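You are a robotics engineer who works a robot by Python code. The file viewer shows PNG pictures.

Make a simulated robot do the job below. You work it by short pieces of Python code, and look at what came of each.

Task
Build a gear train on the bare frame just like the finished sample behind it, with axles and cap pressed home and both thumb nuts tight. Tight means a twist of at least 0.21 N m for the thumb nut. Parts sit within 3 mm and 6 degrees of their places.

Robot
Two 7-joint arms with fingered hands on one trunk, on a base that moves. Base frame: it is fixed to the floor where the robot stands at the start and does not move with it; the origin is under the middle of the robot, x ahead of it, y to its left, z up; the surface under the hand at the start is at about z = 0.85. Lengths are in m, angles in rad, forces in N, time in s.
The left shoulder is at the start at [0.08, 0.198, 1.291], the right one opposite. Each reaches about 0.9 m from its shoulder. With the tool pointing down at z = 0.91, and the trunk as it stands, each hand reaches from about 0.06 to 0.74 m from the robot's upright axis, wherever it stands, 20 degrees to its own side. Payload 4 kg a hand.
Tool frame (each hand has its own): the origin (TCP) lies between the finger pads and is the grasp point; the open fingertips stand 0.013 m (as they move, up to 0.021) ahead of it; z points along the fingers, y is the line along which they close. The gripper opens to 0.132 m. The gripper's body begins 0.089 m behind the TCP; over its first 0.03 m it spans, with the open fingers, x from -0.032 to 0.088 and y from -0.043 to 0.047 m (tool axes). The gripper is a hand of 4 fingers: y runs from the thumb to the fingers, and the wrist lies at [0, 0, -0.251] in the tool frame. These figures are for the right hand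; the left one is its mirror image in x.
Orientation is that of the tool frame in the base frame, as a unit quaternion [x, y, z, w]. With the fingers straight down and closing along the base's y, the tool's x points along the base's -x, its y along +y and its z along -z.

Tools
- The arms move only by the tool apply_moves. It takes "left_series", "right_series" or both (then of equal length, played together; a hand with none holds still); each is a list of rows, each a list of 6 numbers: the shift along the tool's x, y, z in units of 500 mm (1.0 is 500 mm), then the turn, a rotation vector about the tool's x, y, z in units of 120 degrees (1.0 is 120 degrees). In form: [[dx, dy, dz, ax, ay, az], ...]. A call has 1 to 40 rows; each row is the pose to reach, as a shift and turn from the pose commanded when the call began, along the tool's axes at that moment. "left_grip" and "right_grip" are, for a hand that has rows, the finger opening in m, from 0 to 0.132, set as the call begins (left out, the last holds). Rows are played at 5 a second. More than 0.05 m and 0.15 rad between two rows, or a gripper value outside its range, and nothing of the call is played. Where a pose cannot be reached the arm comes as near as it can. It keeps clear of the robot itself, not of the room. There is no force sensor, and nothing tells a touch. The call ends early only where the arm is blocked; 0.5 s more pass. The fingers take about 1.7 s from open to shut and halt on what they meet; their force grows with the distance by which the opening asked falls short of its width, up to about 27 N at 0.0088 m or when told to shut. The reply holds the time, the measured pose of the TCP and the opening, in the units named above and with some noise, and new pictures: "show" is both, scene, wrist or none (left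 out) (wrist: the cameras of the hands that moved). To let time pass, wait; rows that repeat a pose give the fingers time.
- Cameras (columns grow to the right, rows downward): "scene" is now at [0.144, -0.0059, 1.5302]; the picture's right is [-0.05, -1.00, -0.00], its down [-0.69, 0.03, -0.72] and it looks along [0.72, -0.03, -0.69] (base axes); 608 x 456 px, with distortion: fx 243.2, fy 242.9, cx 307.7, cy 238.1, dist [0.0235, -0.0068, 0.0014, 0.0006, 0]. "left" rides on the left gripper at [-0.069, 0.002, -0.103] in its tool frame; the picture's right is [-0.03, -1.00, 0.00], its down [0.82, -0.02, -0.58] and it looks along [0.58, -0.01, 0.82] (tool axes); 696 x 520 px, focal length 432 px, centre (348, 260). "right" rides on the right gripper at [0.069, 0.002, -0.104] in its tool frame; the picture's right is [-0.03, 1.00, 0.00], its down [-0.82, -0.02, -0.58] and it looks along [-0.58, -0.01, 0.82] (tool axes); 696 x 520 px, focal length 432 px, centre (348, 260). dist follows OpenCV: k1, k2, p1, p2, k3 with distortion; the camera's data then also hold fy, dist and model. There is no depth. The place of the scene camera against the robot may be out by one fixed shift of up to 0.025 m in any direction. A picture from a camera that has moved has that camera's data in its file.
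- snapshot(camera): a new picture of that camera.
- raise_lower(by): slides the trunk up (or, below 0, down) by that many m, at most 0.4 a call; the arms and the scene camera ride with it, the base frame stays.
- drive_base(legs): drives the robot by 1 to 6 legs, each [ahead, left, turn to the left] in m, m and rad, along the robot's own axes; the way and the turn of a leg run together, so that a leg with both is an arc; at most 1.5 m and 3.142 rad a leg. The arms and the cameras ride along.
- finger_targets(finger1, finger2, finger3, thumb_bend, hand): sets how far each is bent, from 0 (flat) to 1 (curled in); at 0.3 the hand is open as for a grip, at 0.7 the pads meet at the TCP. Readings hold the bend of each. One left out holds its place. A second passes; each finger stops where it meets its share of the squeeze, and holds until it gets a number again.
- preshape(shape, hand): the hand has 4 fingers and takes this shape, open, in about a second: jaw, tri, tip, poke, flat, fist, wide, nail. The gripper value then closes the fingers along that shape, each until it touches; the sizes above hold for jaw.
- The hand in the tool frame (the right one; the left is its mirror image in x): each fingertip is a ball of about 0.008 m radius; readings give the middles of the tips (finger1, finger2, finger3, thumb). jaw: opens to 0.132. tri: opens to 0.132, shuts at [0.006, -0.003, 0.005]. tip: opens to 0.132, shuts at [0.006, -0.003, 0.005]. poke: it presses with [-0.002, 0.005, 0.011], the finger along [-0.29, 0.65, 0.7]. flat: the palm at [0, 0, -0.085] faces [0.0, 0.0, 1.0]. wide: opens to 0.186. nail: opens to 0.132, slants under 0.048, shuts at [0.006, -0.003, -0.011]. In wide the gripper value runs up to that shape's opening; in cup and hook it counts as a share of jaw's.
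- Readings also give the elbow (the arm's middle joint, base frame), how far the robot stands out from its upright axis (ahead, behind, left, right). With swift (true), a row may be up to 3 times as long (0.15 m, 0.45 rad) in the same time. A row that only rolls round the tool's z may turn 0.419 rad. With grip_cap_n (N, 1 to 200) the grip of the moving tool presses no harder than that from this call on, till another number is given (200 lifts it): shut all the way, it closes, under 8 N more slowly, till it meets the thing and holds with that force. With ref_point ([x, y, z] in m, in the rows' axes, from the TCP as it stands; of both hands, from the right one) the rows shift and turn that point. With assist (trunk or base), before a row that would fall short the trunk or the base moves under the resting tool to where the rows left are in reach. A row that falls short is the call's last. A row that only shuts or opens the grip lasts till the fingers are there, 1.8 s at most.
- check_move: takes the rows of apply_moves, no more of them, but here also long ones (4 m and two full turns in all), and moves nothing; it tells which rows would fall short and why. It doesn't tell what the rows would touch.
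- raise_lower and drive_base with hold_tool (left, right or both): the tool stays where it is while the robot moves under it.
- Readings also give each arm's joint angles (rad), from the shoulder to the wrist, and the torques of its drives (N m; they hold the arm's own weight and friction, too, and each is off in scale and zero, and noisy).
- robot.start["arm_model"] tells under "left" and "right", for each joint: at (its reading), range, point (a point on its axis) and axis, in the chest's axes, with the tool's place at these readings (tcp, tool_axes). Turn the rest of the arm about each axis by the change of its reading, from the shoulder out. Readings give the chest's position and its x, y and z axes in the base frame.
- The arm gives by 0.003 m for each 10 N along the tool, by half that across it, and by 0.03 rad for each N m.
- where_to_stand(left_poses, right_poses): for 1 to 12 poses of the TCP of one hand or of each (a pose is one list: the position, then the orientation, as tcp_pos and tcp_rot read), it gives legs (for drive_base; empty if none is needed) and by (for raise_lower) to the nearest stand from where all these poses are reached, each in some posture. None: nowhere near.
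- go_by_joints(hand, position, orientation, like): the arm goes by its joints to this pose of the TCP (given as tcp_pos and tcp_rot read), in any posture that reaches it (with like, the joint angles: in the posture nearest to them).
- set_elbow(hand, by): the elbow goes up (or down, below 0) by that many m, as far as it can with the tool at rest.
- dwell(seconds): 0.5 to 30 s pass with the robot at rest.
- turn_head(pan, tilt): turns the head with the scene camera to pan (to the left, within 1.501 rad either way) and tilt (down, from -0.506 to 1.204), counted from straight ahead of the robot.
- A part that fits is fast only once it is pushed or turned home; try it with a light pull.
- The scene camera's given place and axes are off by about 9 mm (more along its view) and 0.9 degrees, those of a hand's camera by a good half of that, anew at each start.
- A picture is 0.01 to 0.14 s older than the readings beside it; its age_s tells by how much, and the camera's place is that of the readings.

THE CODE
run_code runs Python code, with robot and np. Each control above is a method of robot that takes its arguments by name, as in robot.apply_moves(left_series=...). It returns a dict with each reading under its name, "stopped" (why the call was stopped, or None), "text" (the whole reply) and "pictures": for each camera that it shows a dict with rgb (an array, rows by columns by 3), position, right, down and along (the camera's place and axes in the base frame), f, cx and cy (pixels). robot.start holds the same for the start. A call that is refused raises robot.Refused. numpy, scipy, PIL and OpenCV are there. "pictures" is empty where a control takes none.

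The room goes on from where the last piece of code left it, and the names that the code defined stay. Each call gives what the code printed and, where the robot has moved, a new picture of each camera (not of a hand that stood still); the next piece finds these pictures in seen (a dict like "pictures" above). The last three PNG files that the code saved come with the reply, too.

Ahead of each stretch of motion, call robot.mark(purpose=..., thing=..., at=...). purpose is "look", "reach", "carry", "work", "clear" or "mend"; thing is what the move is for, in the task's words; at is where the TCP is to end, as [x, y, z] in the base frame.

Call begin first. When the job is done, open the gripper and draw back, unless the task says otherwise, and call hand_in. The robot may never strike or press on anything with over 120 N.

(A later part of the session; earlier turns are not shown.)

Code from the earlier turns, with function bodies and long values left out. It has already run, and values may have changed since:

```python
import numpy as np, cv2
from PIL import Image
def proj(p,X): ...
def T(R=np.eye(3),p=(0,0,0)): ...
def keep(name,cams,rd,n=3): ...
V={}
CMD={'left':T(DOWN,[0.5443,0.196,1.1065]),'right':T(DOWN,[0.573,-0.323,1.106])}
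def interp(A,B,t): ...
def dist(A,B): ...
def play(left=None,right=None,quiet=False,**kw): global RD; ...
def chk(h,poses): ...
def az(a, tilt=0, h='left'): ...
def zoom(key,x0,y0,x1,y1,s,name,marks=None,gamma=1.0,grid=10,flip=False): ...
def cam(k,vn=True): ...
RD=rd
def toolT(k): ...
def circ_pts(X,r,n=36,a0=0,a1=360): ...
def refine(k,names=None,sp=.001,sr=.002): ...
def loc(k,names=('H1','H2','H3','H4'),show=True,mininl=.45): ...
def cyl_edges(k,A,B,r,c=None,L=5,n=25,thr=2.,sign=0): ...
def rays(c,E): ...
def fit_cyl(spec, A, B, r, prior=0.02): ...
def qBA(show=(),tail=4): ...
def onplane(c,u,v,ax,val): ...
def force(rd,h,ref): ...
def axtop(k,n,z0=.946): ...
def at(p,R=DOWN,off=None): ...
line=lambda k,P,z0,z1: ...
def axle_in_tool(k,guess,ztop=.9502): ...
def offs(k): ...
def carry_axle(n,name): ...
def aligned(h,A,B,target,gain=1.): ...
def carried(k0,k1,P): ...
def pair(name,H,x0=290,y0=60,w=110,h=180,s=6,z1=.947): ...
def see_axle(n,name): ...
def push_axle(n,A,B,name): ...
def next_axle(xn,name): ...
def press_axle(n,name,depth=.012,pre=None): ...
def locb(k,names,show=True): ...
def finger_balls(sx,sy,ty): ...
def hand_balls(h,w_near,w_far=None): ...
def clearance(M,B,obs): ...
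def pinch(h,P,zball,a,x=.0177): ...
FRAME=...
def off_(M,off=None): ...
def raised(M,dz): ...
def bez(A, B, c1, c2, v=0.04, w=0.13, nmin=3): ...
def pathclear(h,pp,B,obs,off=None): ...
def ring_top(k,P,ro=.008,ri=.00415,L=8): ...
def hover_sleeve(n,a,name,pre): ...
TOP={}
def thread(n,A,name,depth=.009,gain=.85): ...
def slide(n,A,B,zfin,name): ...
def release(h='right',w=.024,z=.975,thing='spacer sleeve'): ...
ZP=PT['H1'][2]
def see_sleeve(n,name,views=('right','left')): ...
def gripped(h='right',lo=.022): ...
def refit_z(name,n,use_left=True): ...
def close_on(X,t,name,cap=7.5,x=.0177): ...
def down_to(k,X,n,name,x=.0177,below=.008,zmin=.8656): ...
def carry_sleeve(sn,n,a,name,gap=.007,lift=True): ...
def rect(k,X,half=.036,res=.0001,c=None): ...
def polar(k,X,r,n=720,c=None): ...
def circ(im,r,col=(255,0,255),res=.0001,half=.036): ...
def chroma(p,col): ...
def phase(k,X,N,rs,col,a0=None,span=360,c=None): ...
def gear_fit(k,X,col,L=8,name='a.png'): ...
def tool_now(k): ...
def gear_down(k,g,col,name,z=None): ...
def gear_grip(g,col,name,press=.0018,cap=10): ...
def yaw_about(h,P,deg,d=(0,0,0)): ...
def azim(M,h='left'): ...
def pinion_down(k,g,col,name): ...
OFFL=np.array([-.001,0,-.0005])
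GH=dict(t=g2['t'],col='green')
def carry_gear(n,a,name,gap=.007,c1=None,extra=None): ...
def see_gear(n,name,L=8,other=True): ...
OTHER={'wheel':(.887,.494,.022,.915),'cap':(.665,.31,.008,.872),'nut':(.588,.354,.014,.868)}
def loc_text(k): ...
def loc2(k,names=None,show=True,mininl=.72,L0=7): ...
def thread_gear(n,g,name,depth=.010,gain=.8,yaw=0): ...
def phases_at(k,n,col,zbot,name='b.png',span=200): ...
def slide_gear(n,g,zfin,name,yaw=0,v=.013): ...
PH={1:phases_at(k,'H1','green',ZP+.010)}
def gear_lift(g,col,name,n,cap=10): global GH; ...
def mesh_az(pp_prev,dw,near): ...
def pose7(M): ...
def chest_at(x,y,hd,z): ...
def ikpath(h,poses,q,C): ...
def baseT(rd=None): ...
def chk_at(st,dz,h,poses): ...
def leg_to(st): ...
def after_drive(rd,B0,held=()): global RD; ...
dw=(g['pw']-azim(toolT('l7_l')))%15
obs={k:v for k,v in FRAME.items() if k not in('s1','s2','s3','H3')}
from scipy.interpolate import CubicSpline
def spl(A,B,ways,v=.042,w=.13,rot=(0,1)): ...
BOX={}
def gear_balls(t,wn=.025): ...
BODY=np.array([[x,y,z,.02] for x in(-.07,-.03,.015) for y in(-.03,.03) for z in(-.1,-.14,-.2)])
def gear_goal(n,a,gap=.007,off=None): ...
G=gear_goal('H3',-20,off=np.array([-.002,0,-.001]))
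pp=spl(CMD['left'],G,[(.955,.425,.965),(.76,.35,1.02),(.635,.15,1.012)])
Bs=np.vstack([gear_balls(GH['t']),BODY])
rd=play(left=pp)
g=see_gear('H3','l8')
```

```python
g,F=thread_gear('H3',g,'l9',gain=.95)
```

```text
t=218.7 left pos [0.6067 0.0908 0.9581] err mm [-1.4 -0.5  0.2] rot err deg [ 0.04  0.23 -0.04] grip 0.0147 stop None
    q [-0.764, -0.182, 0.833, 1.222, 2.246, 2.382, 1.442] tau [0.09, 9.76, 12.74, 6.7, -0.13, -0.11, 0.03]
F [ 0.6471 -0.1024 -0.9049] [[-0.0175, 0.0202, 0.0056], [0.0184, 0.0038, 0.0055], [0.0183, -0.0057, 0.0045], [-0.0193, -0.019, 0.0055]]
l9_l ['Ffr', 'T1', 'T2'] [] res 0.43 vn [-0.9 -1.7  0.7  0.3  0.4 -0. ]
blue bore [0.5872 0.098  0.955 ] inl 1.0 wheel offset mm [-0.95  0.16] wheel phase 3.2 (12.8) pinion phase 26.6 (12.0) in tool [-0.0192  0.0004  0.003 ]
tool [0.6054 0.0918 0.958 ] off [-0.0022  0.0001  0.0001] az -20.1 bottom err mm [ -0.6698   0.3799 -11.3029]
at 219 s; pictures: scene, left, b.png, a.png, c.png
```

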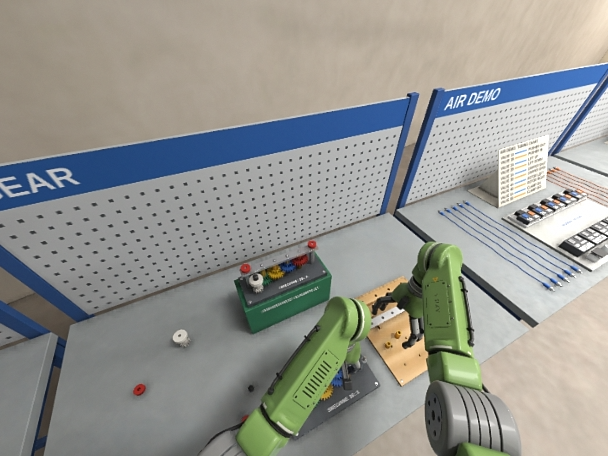

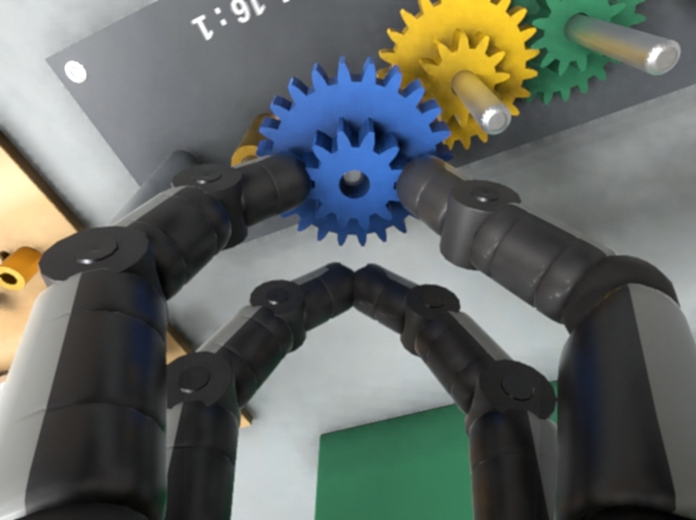

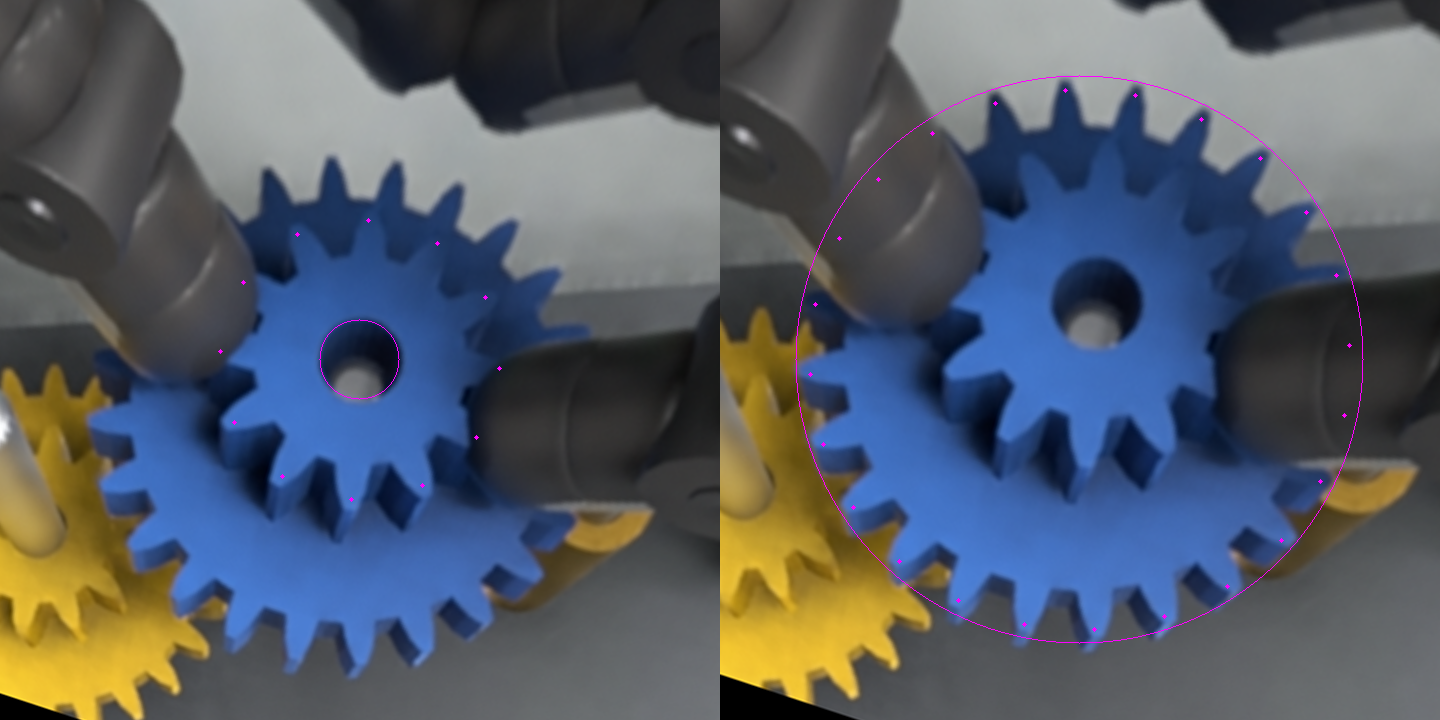

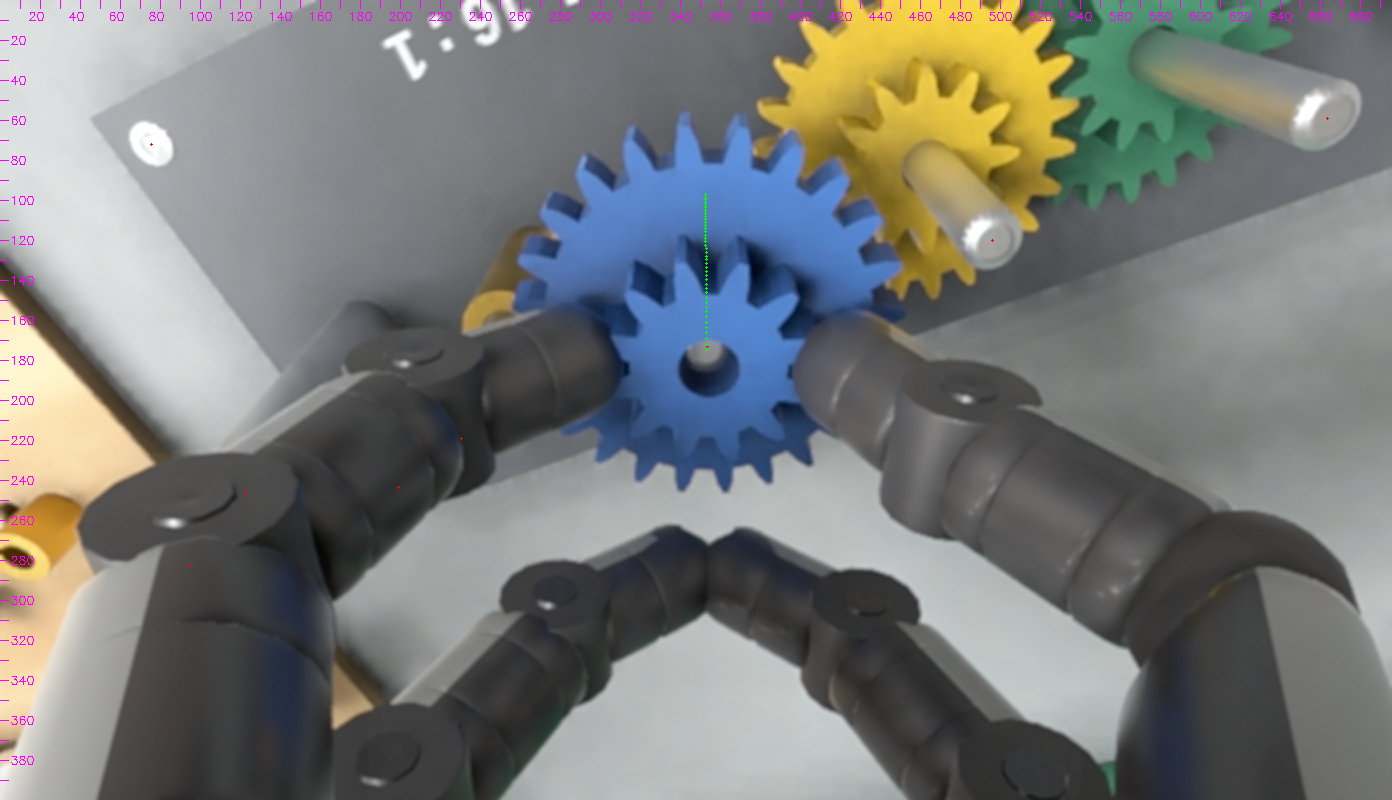

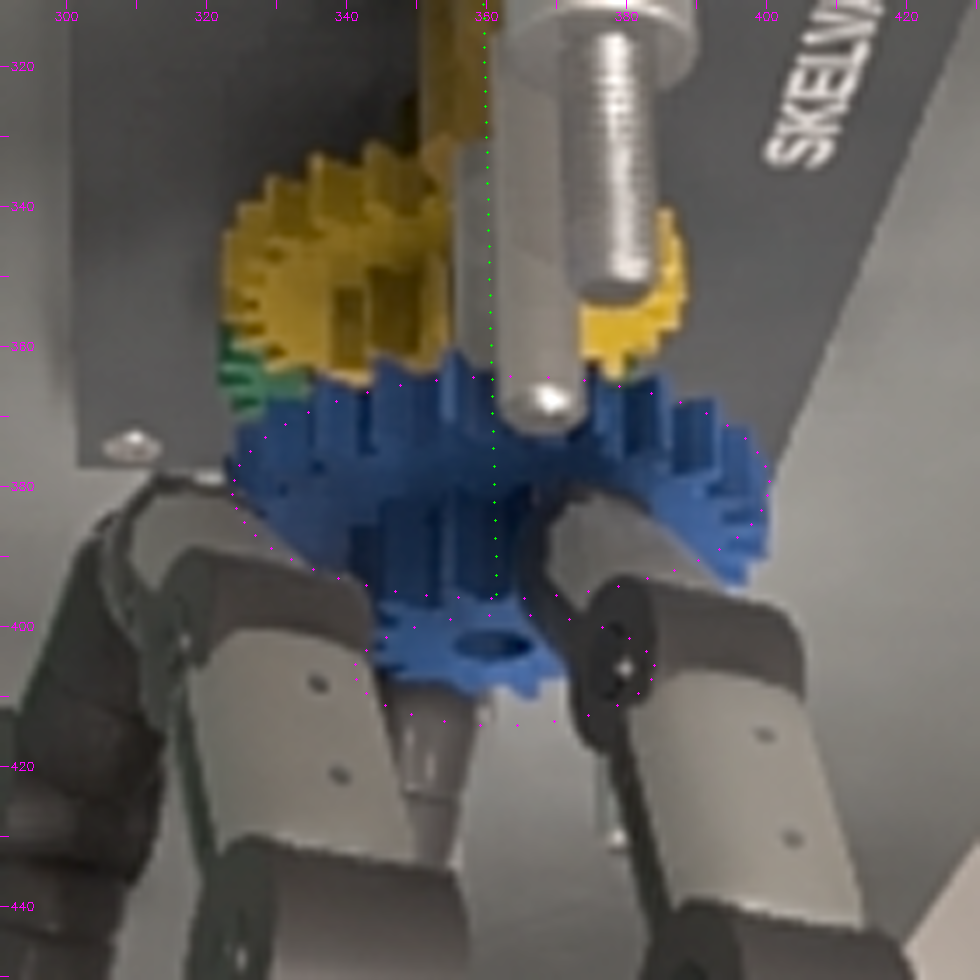

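```python
GH['t']=np.array([-.0183,.0004,.004]);M=toolT('l9_l');g['X']=(M@np.r_[GH['t'],1])[:3];g['A']=g['X']+M[:3,2]*.019;print(g['X']-TOP['H3'])
g,F=slide_gear('H3',g,ZP+.030,'l10',v=.008)
k='l10_l';zoom(k,230,0,630,300,3,'a.png',gamma=.8)
```

```text
[0.0002 0.0001 0.0067]
t=220.4 left pos [0.604  0.0915 0.9201] err mm [-3.9  0.3  1. ] rot err deg [ 0.04  0.23 -0.04] grip 0.015 stop None
    q [-0.766, -0.141, 0.707, 1.222, 2.346, 2.234, 1.545] tau [0.35, 10.09, 10.89, 5.32, -0.03, -0.16, 0.06]
F [-4.0066  4.1138  7.9105] [[-0.0178, 0.0207, 0.0046], [0.0184, 0.0038, 0.0055], [0.0183, -0.0057, 0.0045], [-0.0179, -0.019, 0.0048]]
l10_l ['Ffr', 'T2', 'T4'] ['X_c'] res 0.29 vn [-0.9 -0.   0.4  0.8 -0.6  0.4]
bottom [0.587  0.0972 0.8968] xy err [-0.8024 -0.4182] az -20.2
blue wheel phase 2.8 (13.6) pinion phase 26.4 (8.9)
at 220 s; pictures: scene, left, b.png, c.png, a.png
```

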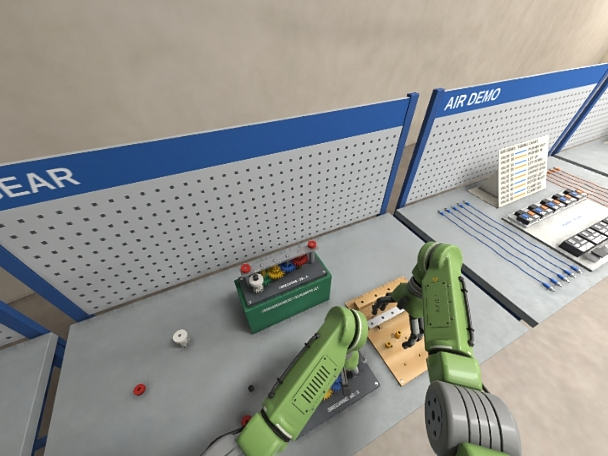

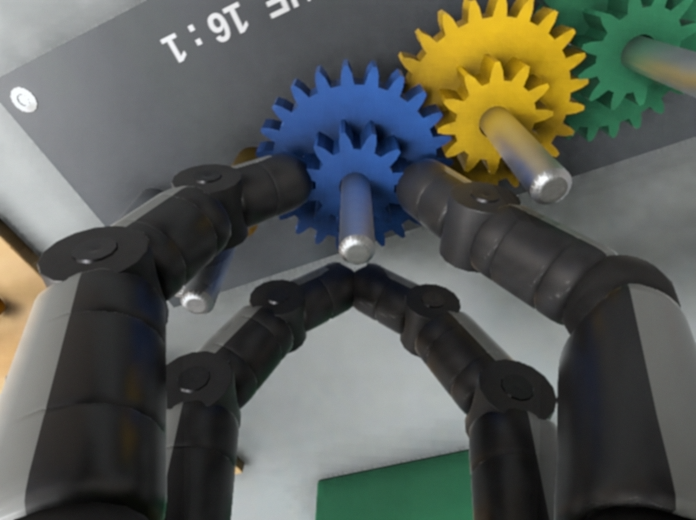

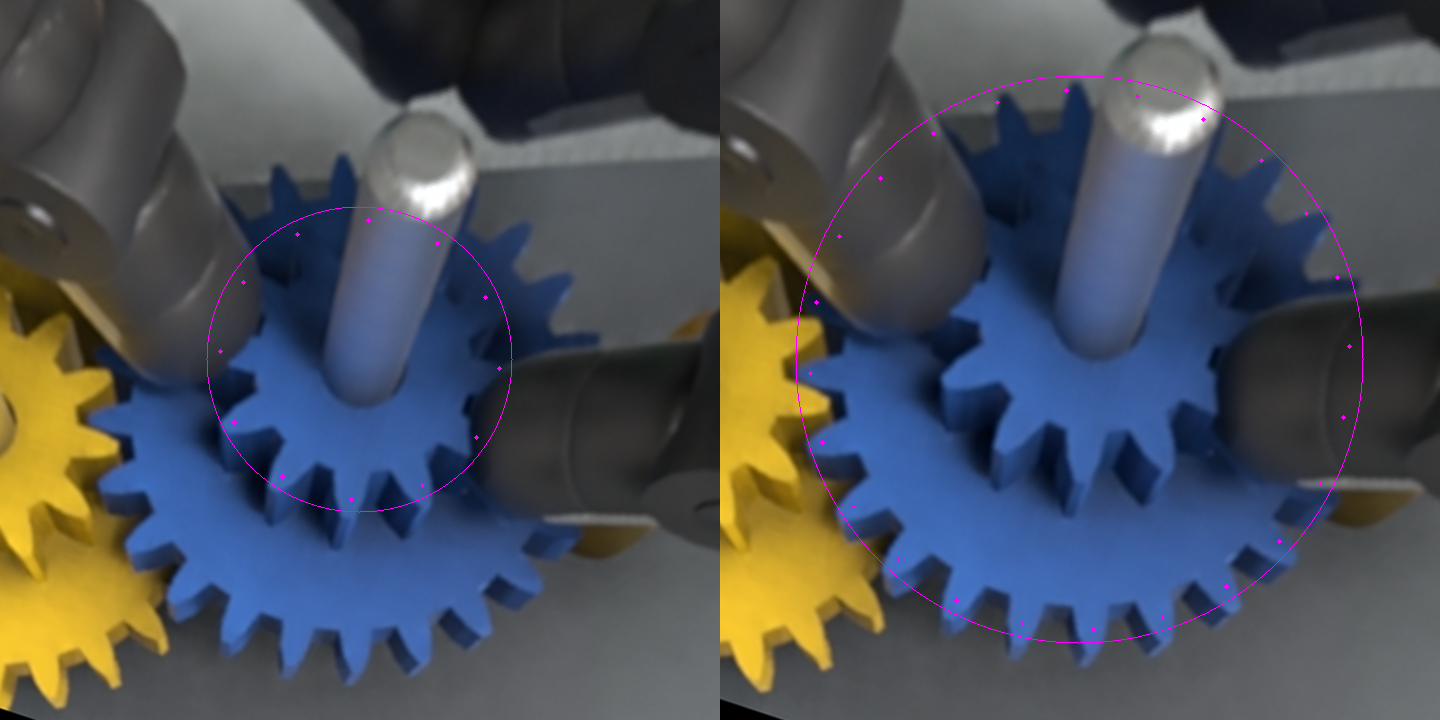

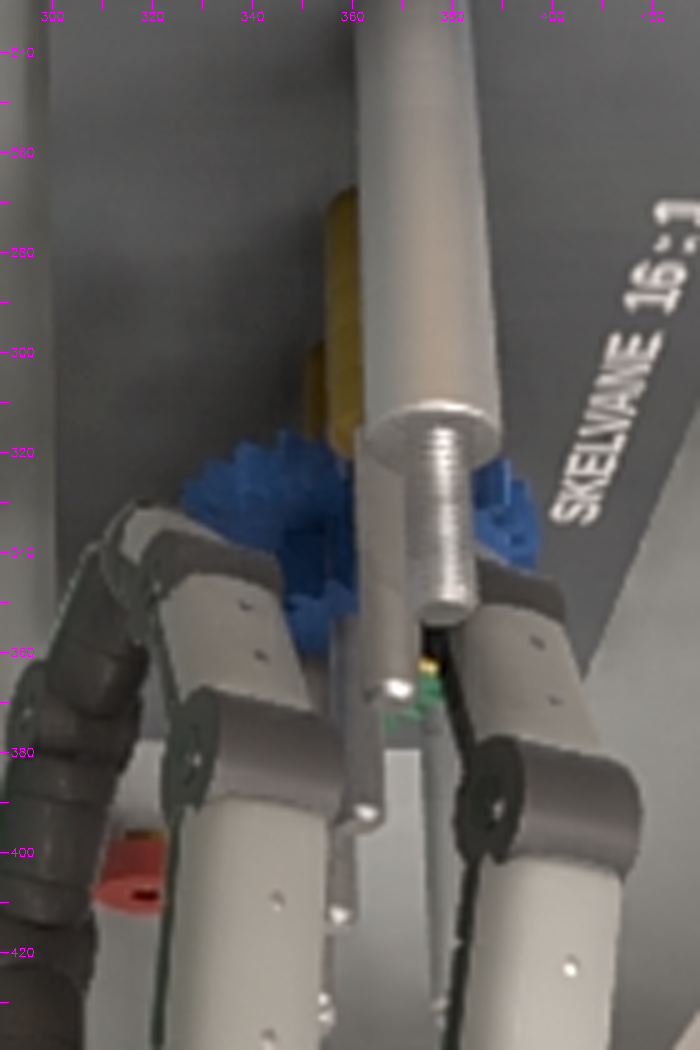

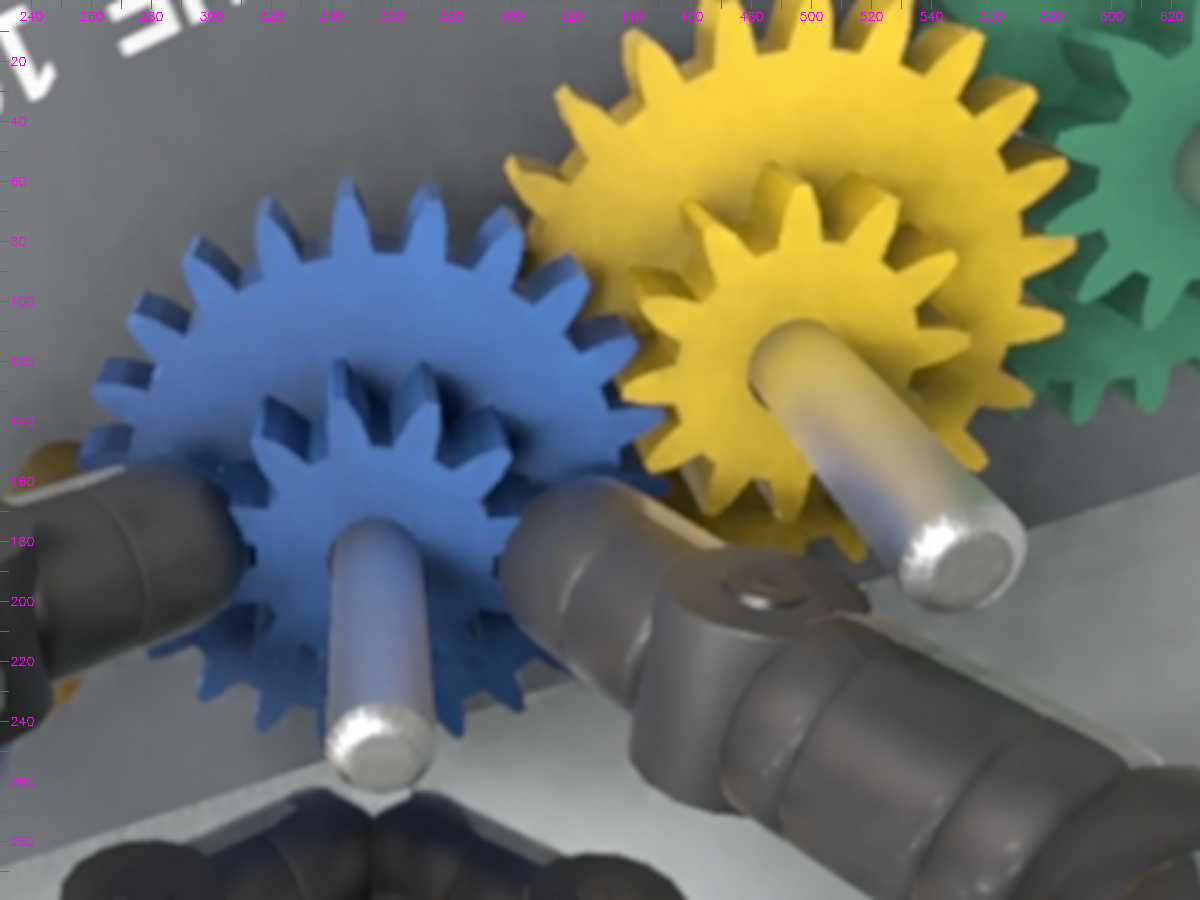

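```python
release('left',w=.033,z=.985,thing='blue gear')
FRAME['g3']=(TOP['H3'][0],TOP['H3'][1],.029,ZP+.038);FRAME['p3']=(TOP['H3'][0],TOP['H3'][1],.0155,ZP+.049)
keep('m1',['left','right','scene'],RD);k='m1_l';loc2(k,mininl=.7);PH[3]=phases_at(k,'H3','blue',ZP+.030)
kr='m1_r';loc2(kr,mininl=.6);cr=cam(kr);bx,by,bh=RD['robot x, y, heading']
mk=[(proj(cr,circ_pts([bx,by,z],r,48)),col) for z in (.5,.7,.85) for r,col in((.08,(0,255,0)),(.12,(255,0,255)))]
zoom(kr,400,150,696,520,3,'a.png',marks=mk,gamma=.7)
zoom('m1_s',150,300,230,380,10,'c.png')
print(RD['stands out'],RD['left_elbow'])
```

```text
m1_l ['Ffr', 'Fbl', 'T1', 'T2', 'T3'] [] res 0.62 vn [-0.9 -1.6  0.  -0.3 -0.1 -1.6]
blue wheel phase 2.0 (18.3) pinion phase 25.3 (12.5)
m1_r ['Ffr', 'Fbr'] ['X_a', 'X_b', 'X_c'] res 0.3 vn [ 1.   0.  -0.1  0.6  0.9  0.3]
[0.556, 0.275, 0.305, 0.372] [0.4728, 0.3613, 1.1642]
at 222 s; pictures: scene, left, b.png, a.png, c.png
```

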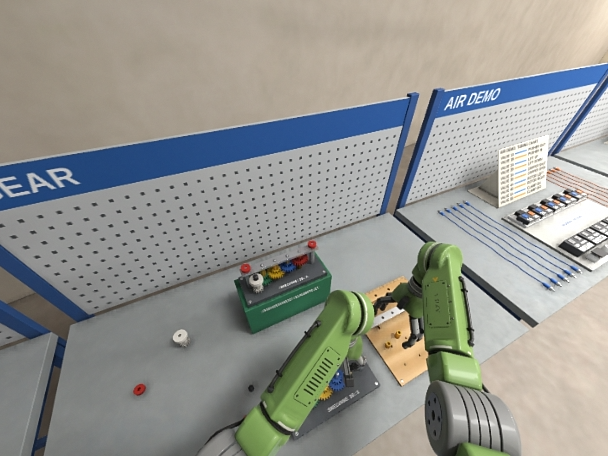

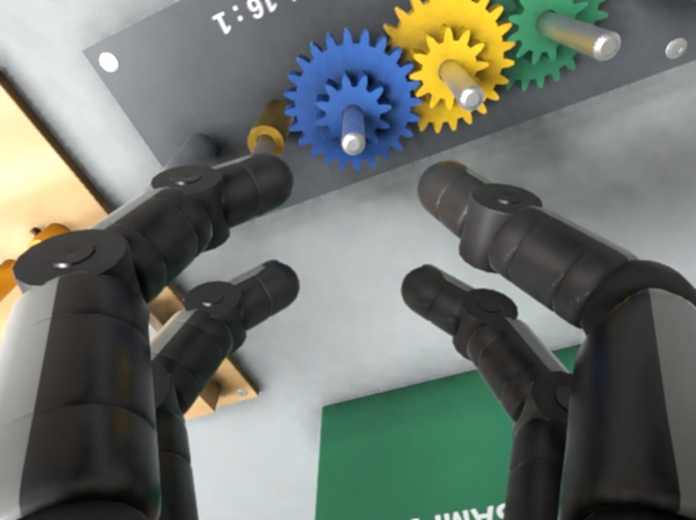

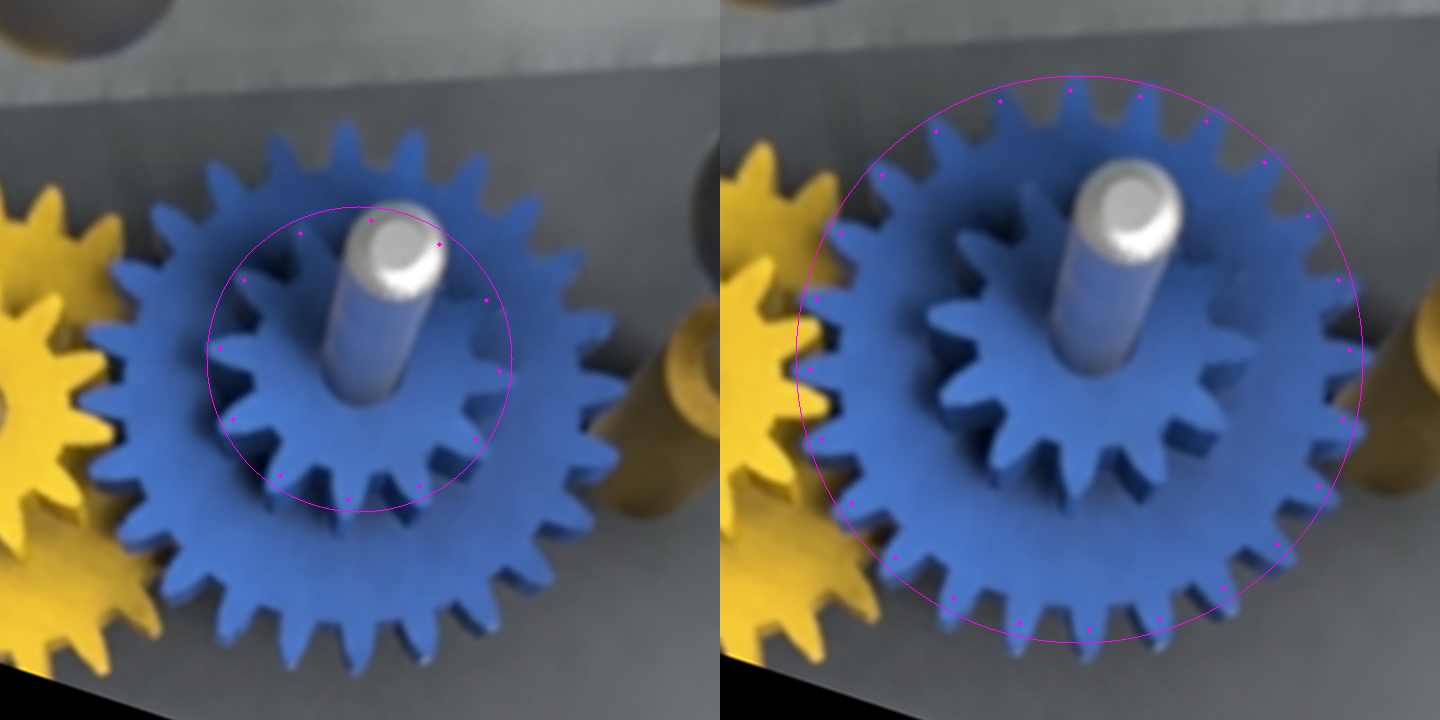

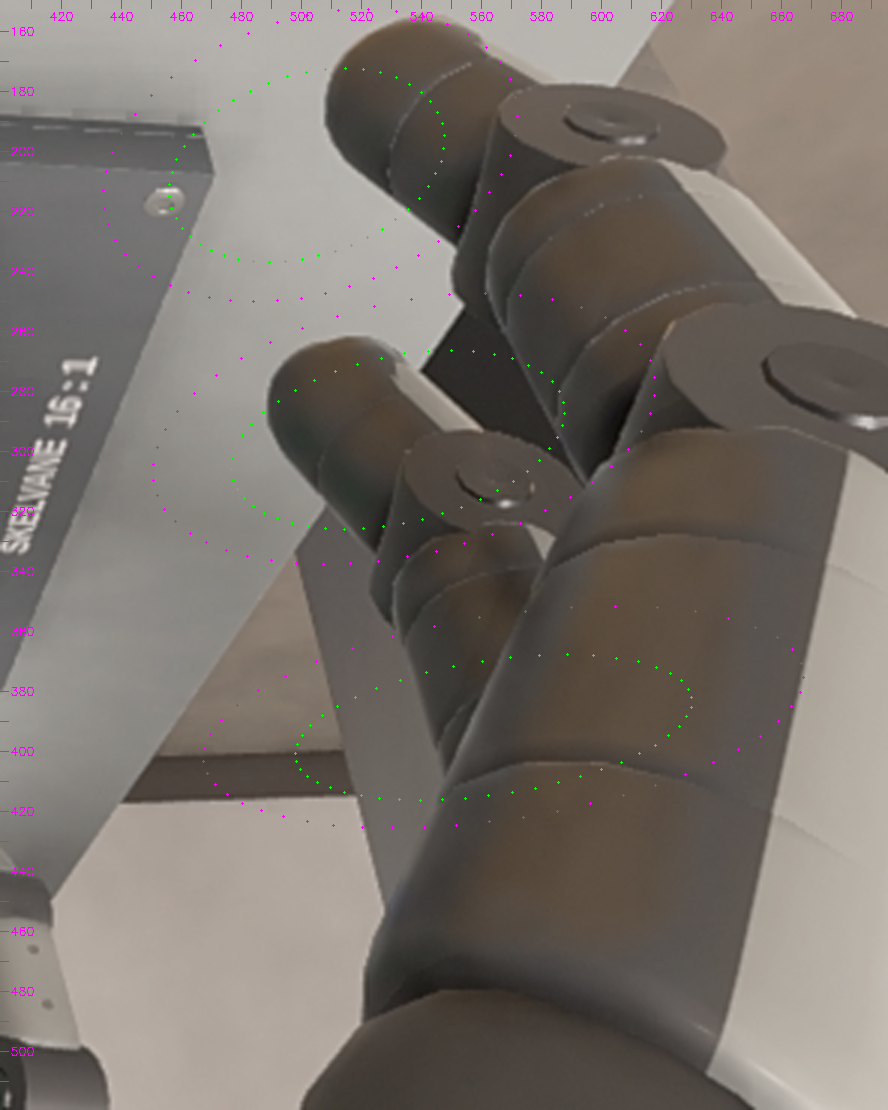

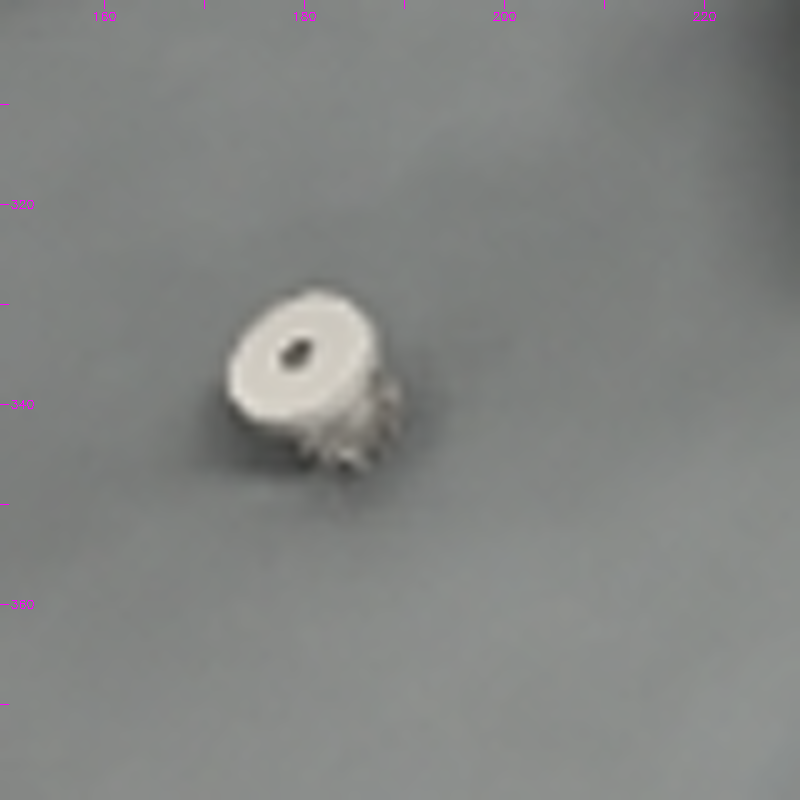

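```python
def views_of(X,maxd=.6,m=25):
    out=[]
    for k in V:
        try: c=cam(k)
        except Exception as e: continue
        d=(np.array(X)-c['position'])@np.array(c['along'])
        if d<.03 or d>maxd: continue
        u=proj(c,X)[0];H,W=V[k]['rgb'].shape[:2]
        if m<u[0]<W-m and m<u[1]<H-m: out.append((round(d/c['f']*1000,2),k,u.astype(int).tolist()))
    return sorted(out)
def sheet(X,vs,half=.045,size=300,name='a.png',cols=5,gamma=.85):
    ims=[]
    for s,k,u in vs:
        r=int(half*1000/s);img=cv2.copyMakeBorder(V[k]['rgb'],r,r,r,r,cv2.BORDER_CONSTANT)
        a=img[u[1]:u[1]+2*r,u[0]:u[0]+2*r];a=cv2.resize((255*(a/255.)**gamma).astype(np.uint8),(size,size),interpolation=cv2.INTER_CUBIC)
        if k[-1]!='s': a=np.ascontiguousarray(a[::-1,::-1])
        cv2.putText(a,k,(5,15),0,.5,(255,0,255),1);ims.append(a)
    while len(ims)%cols: ims.append(np.zeros_like(ims[0]))
    Image.fromarray(np.vstack([np.hstack(ims[i:i+cols]) for i in range(0,len(ims),cols)])).save(name)
v1=views_of([.887,.494,.88],.9,5);print(v1[:20]);sheet([.887,.494,.88],v1[:15],name='a.png')
v2=views_of([.872,.228,1.05],.9,5);print(v2[:20]);sheet([.872,.228,1.05],v2[:15],half=.06,name='b.png')
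v3=views_of([.665,.31,.86],.5,10);print(v3[:20]);sheet([.665,.31,.86],v3[:20],half=.02,name='c.png')
```

```text
[(np.float64(0.33), 'j5_l', [679, 330]), (np.float64(0.33), 'j6_l', [668, 353]), (np.float64(0.33), 'j7_l', [668, 354]), (np.float64(0.36), 'j8_l', [641, 320]), (np.float64(0.38), 'j1_l', [660, 240]), (np.float64(1.44), 'j10_r', [112, 445]), (np.float64(1.44), 'j1_r', [112, 444]), (np.float64(1.44), 'j2_r', [112, 445]), (np.float64(1.44), 'j4_r', [112, 445]), (np.float64(1.44), 'j8_r', [112, 445]), (np.float64(1.44), 'k2_r', [112, 445]), (np.float64(1.45), 'j11_r', [112, 444]), (np.float64(1.45), 'j9_r', [112, 445]), (np.float64(1.45), 'k0_r', [112, 444]), (np.float64(1.45), 'k6_r', [113, 445]), (np.float64(1.45), 'k7_r', [112, 445]), (np.float64(1.45), 'k8_r', [114, 443]), (np.float64(1.45), 'k9_r', [114, 443]), (np.float64(1.45), 'l10_r', [113, 444]), (np.float64(1.45), 'l1_r', [114, 443])]
[(np.float64(0.57), 'p3_l', [512, 345]), (np.float64(3.01), 'l2_s', [257, 285]), (np.float64(3.01), 'm1_s', [257, 284]), (np.float64(3.29), 'p5_s', [254, 257]), (np.float64(3.32), 'j1_s', [255, 258]), (np.float64(3.32), 'k0_s', [255, 258]), (np.float64(3.32), 'k2_s', [255, 258]), (np.float64(3.46), 'p0_s', [234, 190])]
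[(np.float64(0.48), 'i5_r', [661, 147]), (np.float64(0.49), 'j10_l', [660, 156]), (np.float64(0.5), 'i4_r', [652, 133]), (np.float64(0.51), 'a8_r', [603, 257]), (np.float64(0.51), 'j1_l', [27, 332]), (np.float64(0.52), 'a7_r', [596, 261]), (np.float64(0.52), 'b5_r', [679, 261]), (np.float64(0.52), 'j9_l', [643, 145]), (np.float64(0.52), 'k1_l', [642, 146]), (np.float64(0.53), 'f6_r', [553, 430]), (np.float64(0.55), 'a10_l', [404, 128]), (np.float64(0.55), 'a12_l', [403, 129]), (np.float64(0.55), 'a1_l', [404, 130]), (np.float64(0.55), 'a5_l', [405, 130]), (np.float64(0.55), 'a6_l', [404, 129]), (np.float64(0.55), 'a6_r', [583, 243]), (np.float64(0.55), 'a7_l', [404, 129]), (np.float64(0.55), 'a8_l', [400, 131]), (np.float64(0.55), 'a9_l', [403, 128]), (np.float64(0.55), 'b3_l', [403, 129])]
at 222 s; pictures: a.png, b.png, c.png
```

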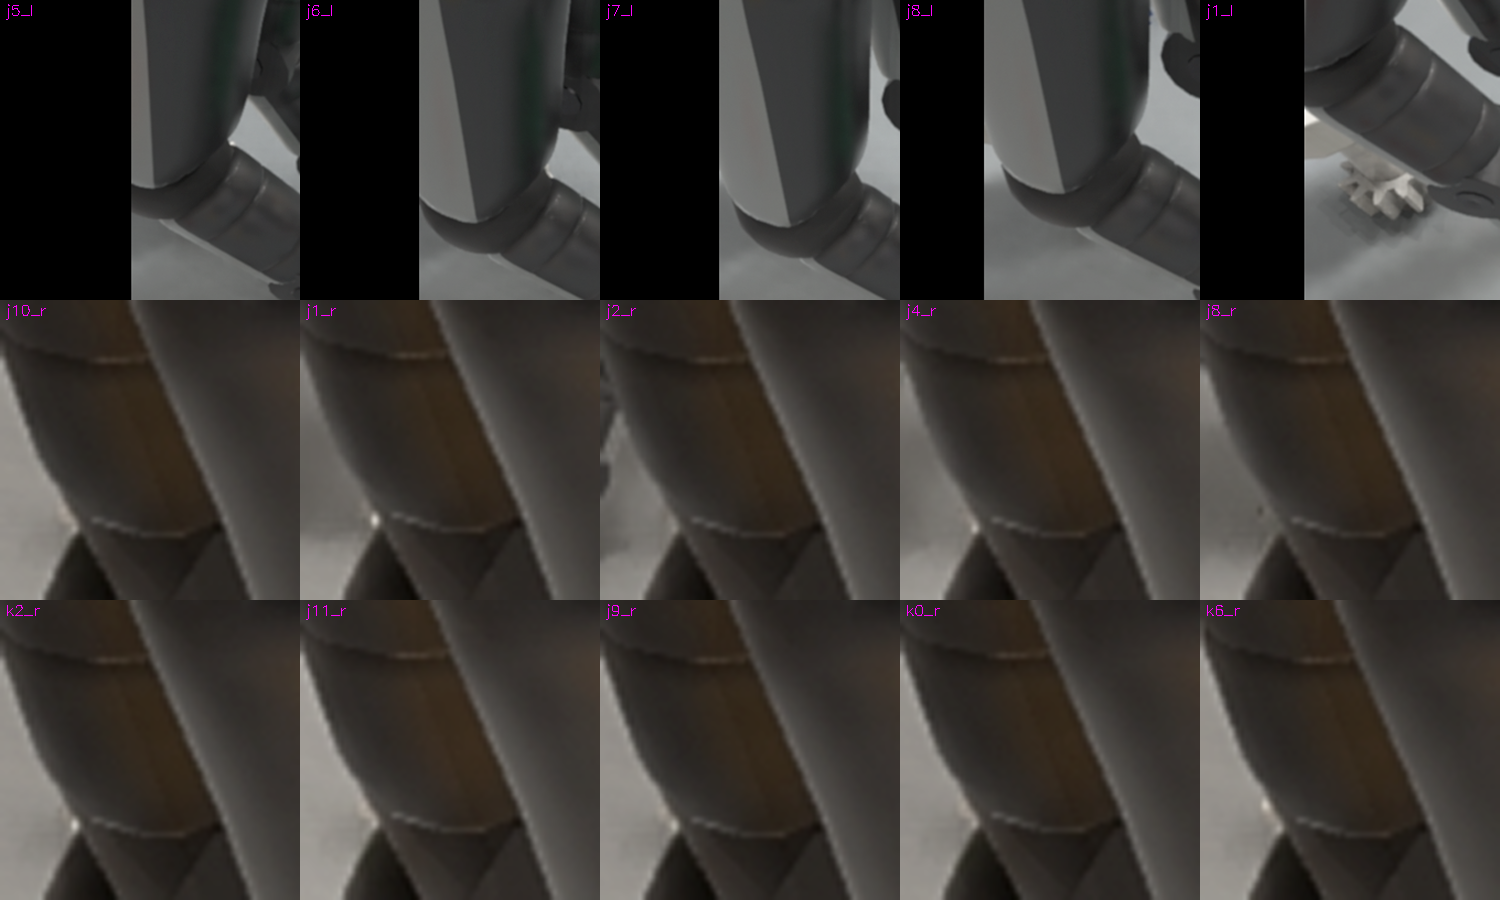

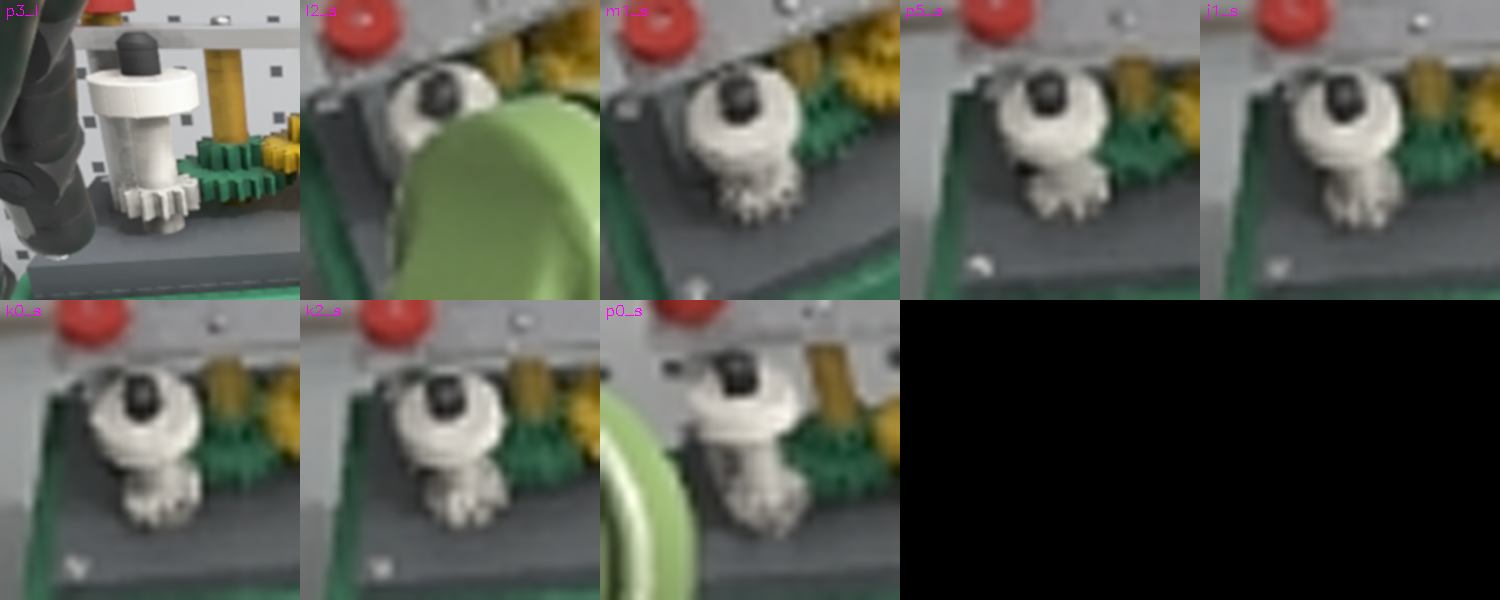

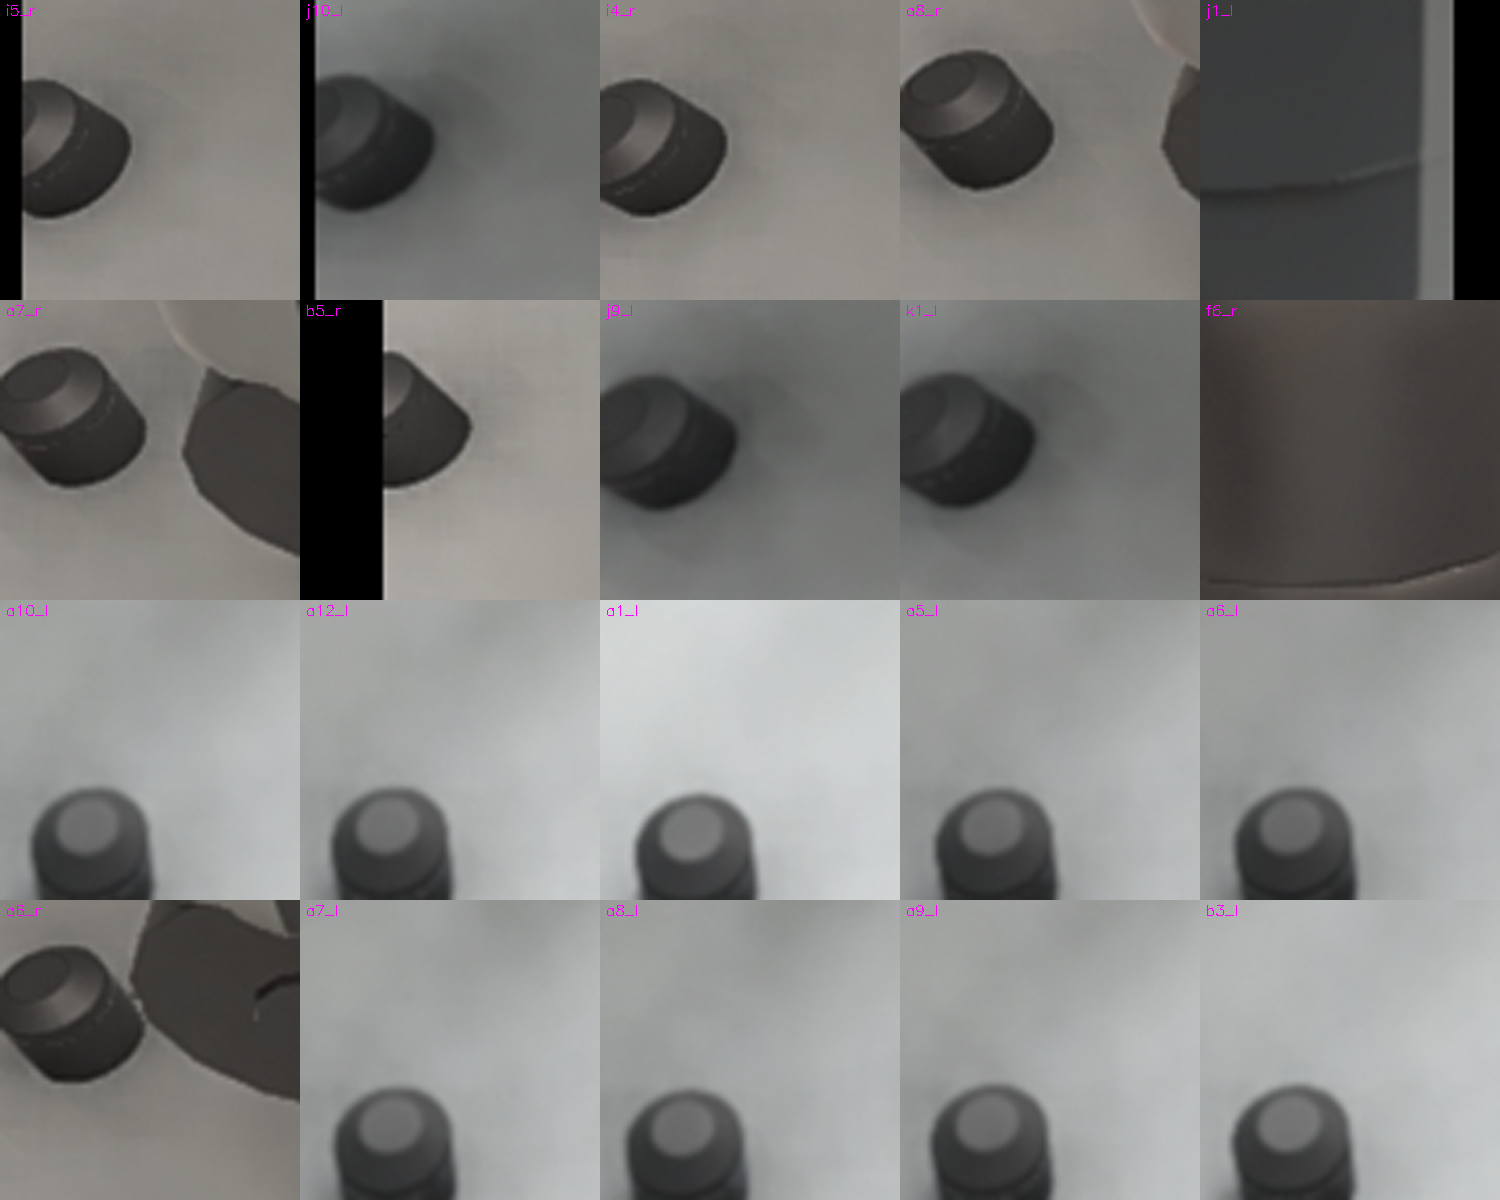

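```python
k='p3_l';c=cam(k);print(c['position'],c['along'])
zoom(k,440,240,600,450,6,'a.png',gamma=.85)
zoom('k2_l',170,460,290,520,8,'b.png',gamma=.85)
zoom('l3_l',0,0,140,80,8,'c.png',gamma=1.6)
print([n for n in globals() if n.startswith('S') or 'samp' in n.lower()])
```

```text
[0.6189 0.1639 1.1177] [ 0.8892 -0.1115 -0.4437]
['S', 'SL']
at 222 s; pictures: a.png, b.png, c.png
```

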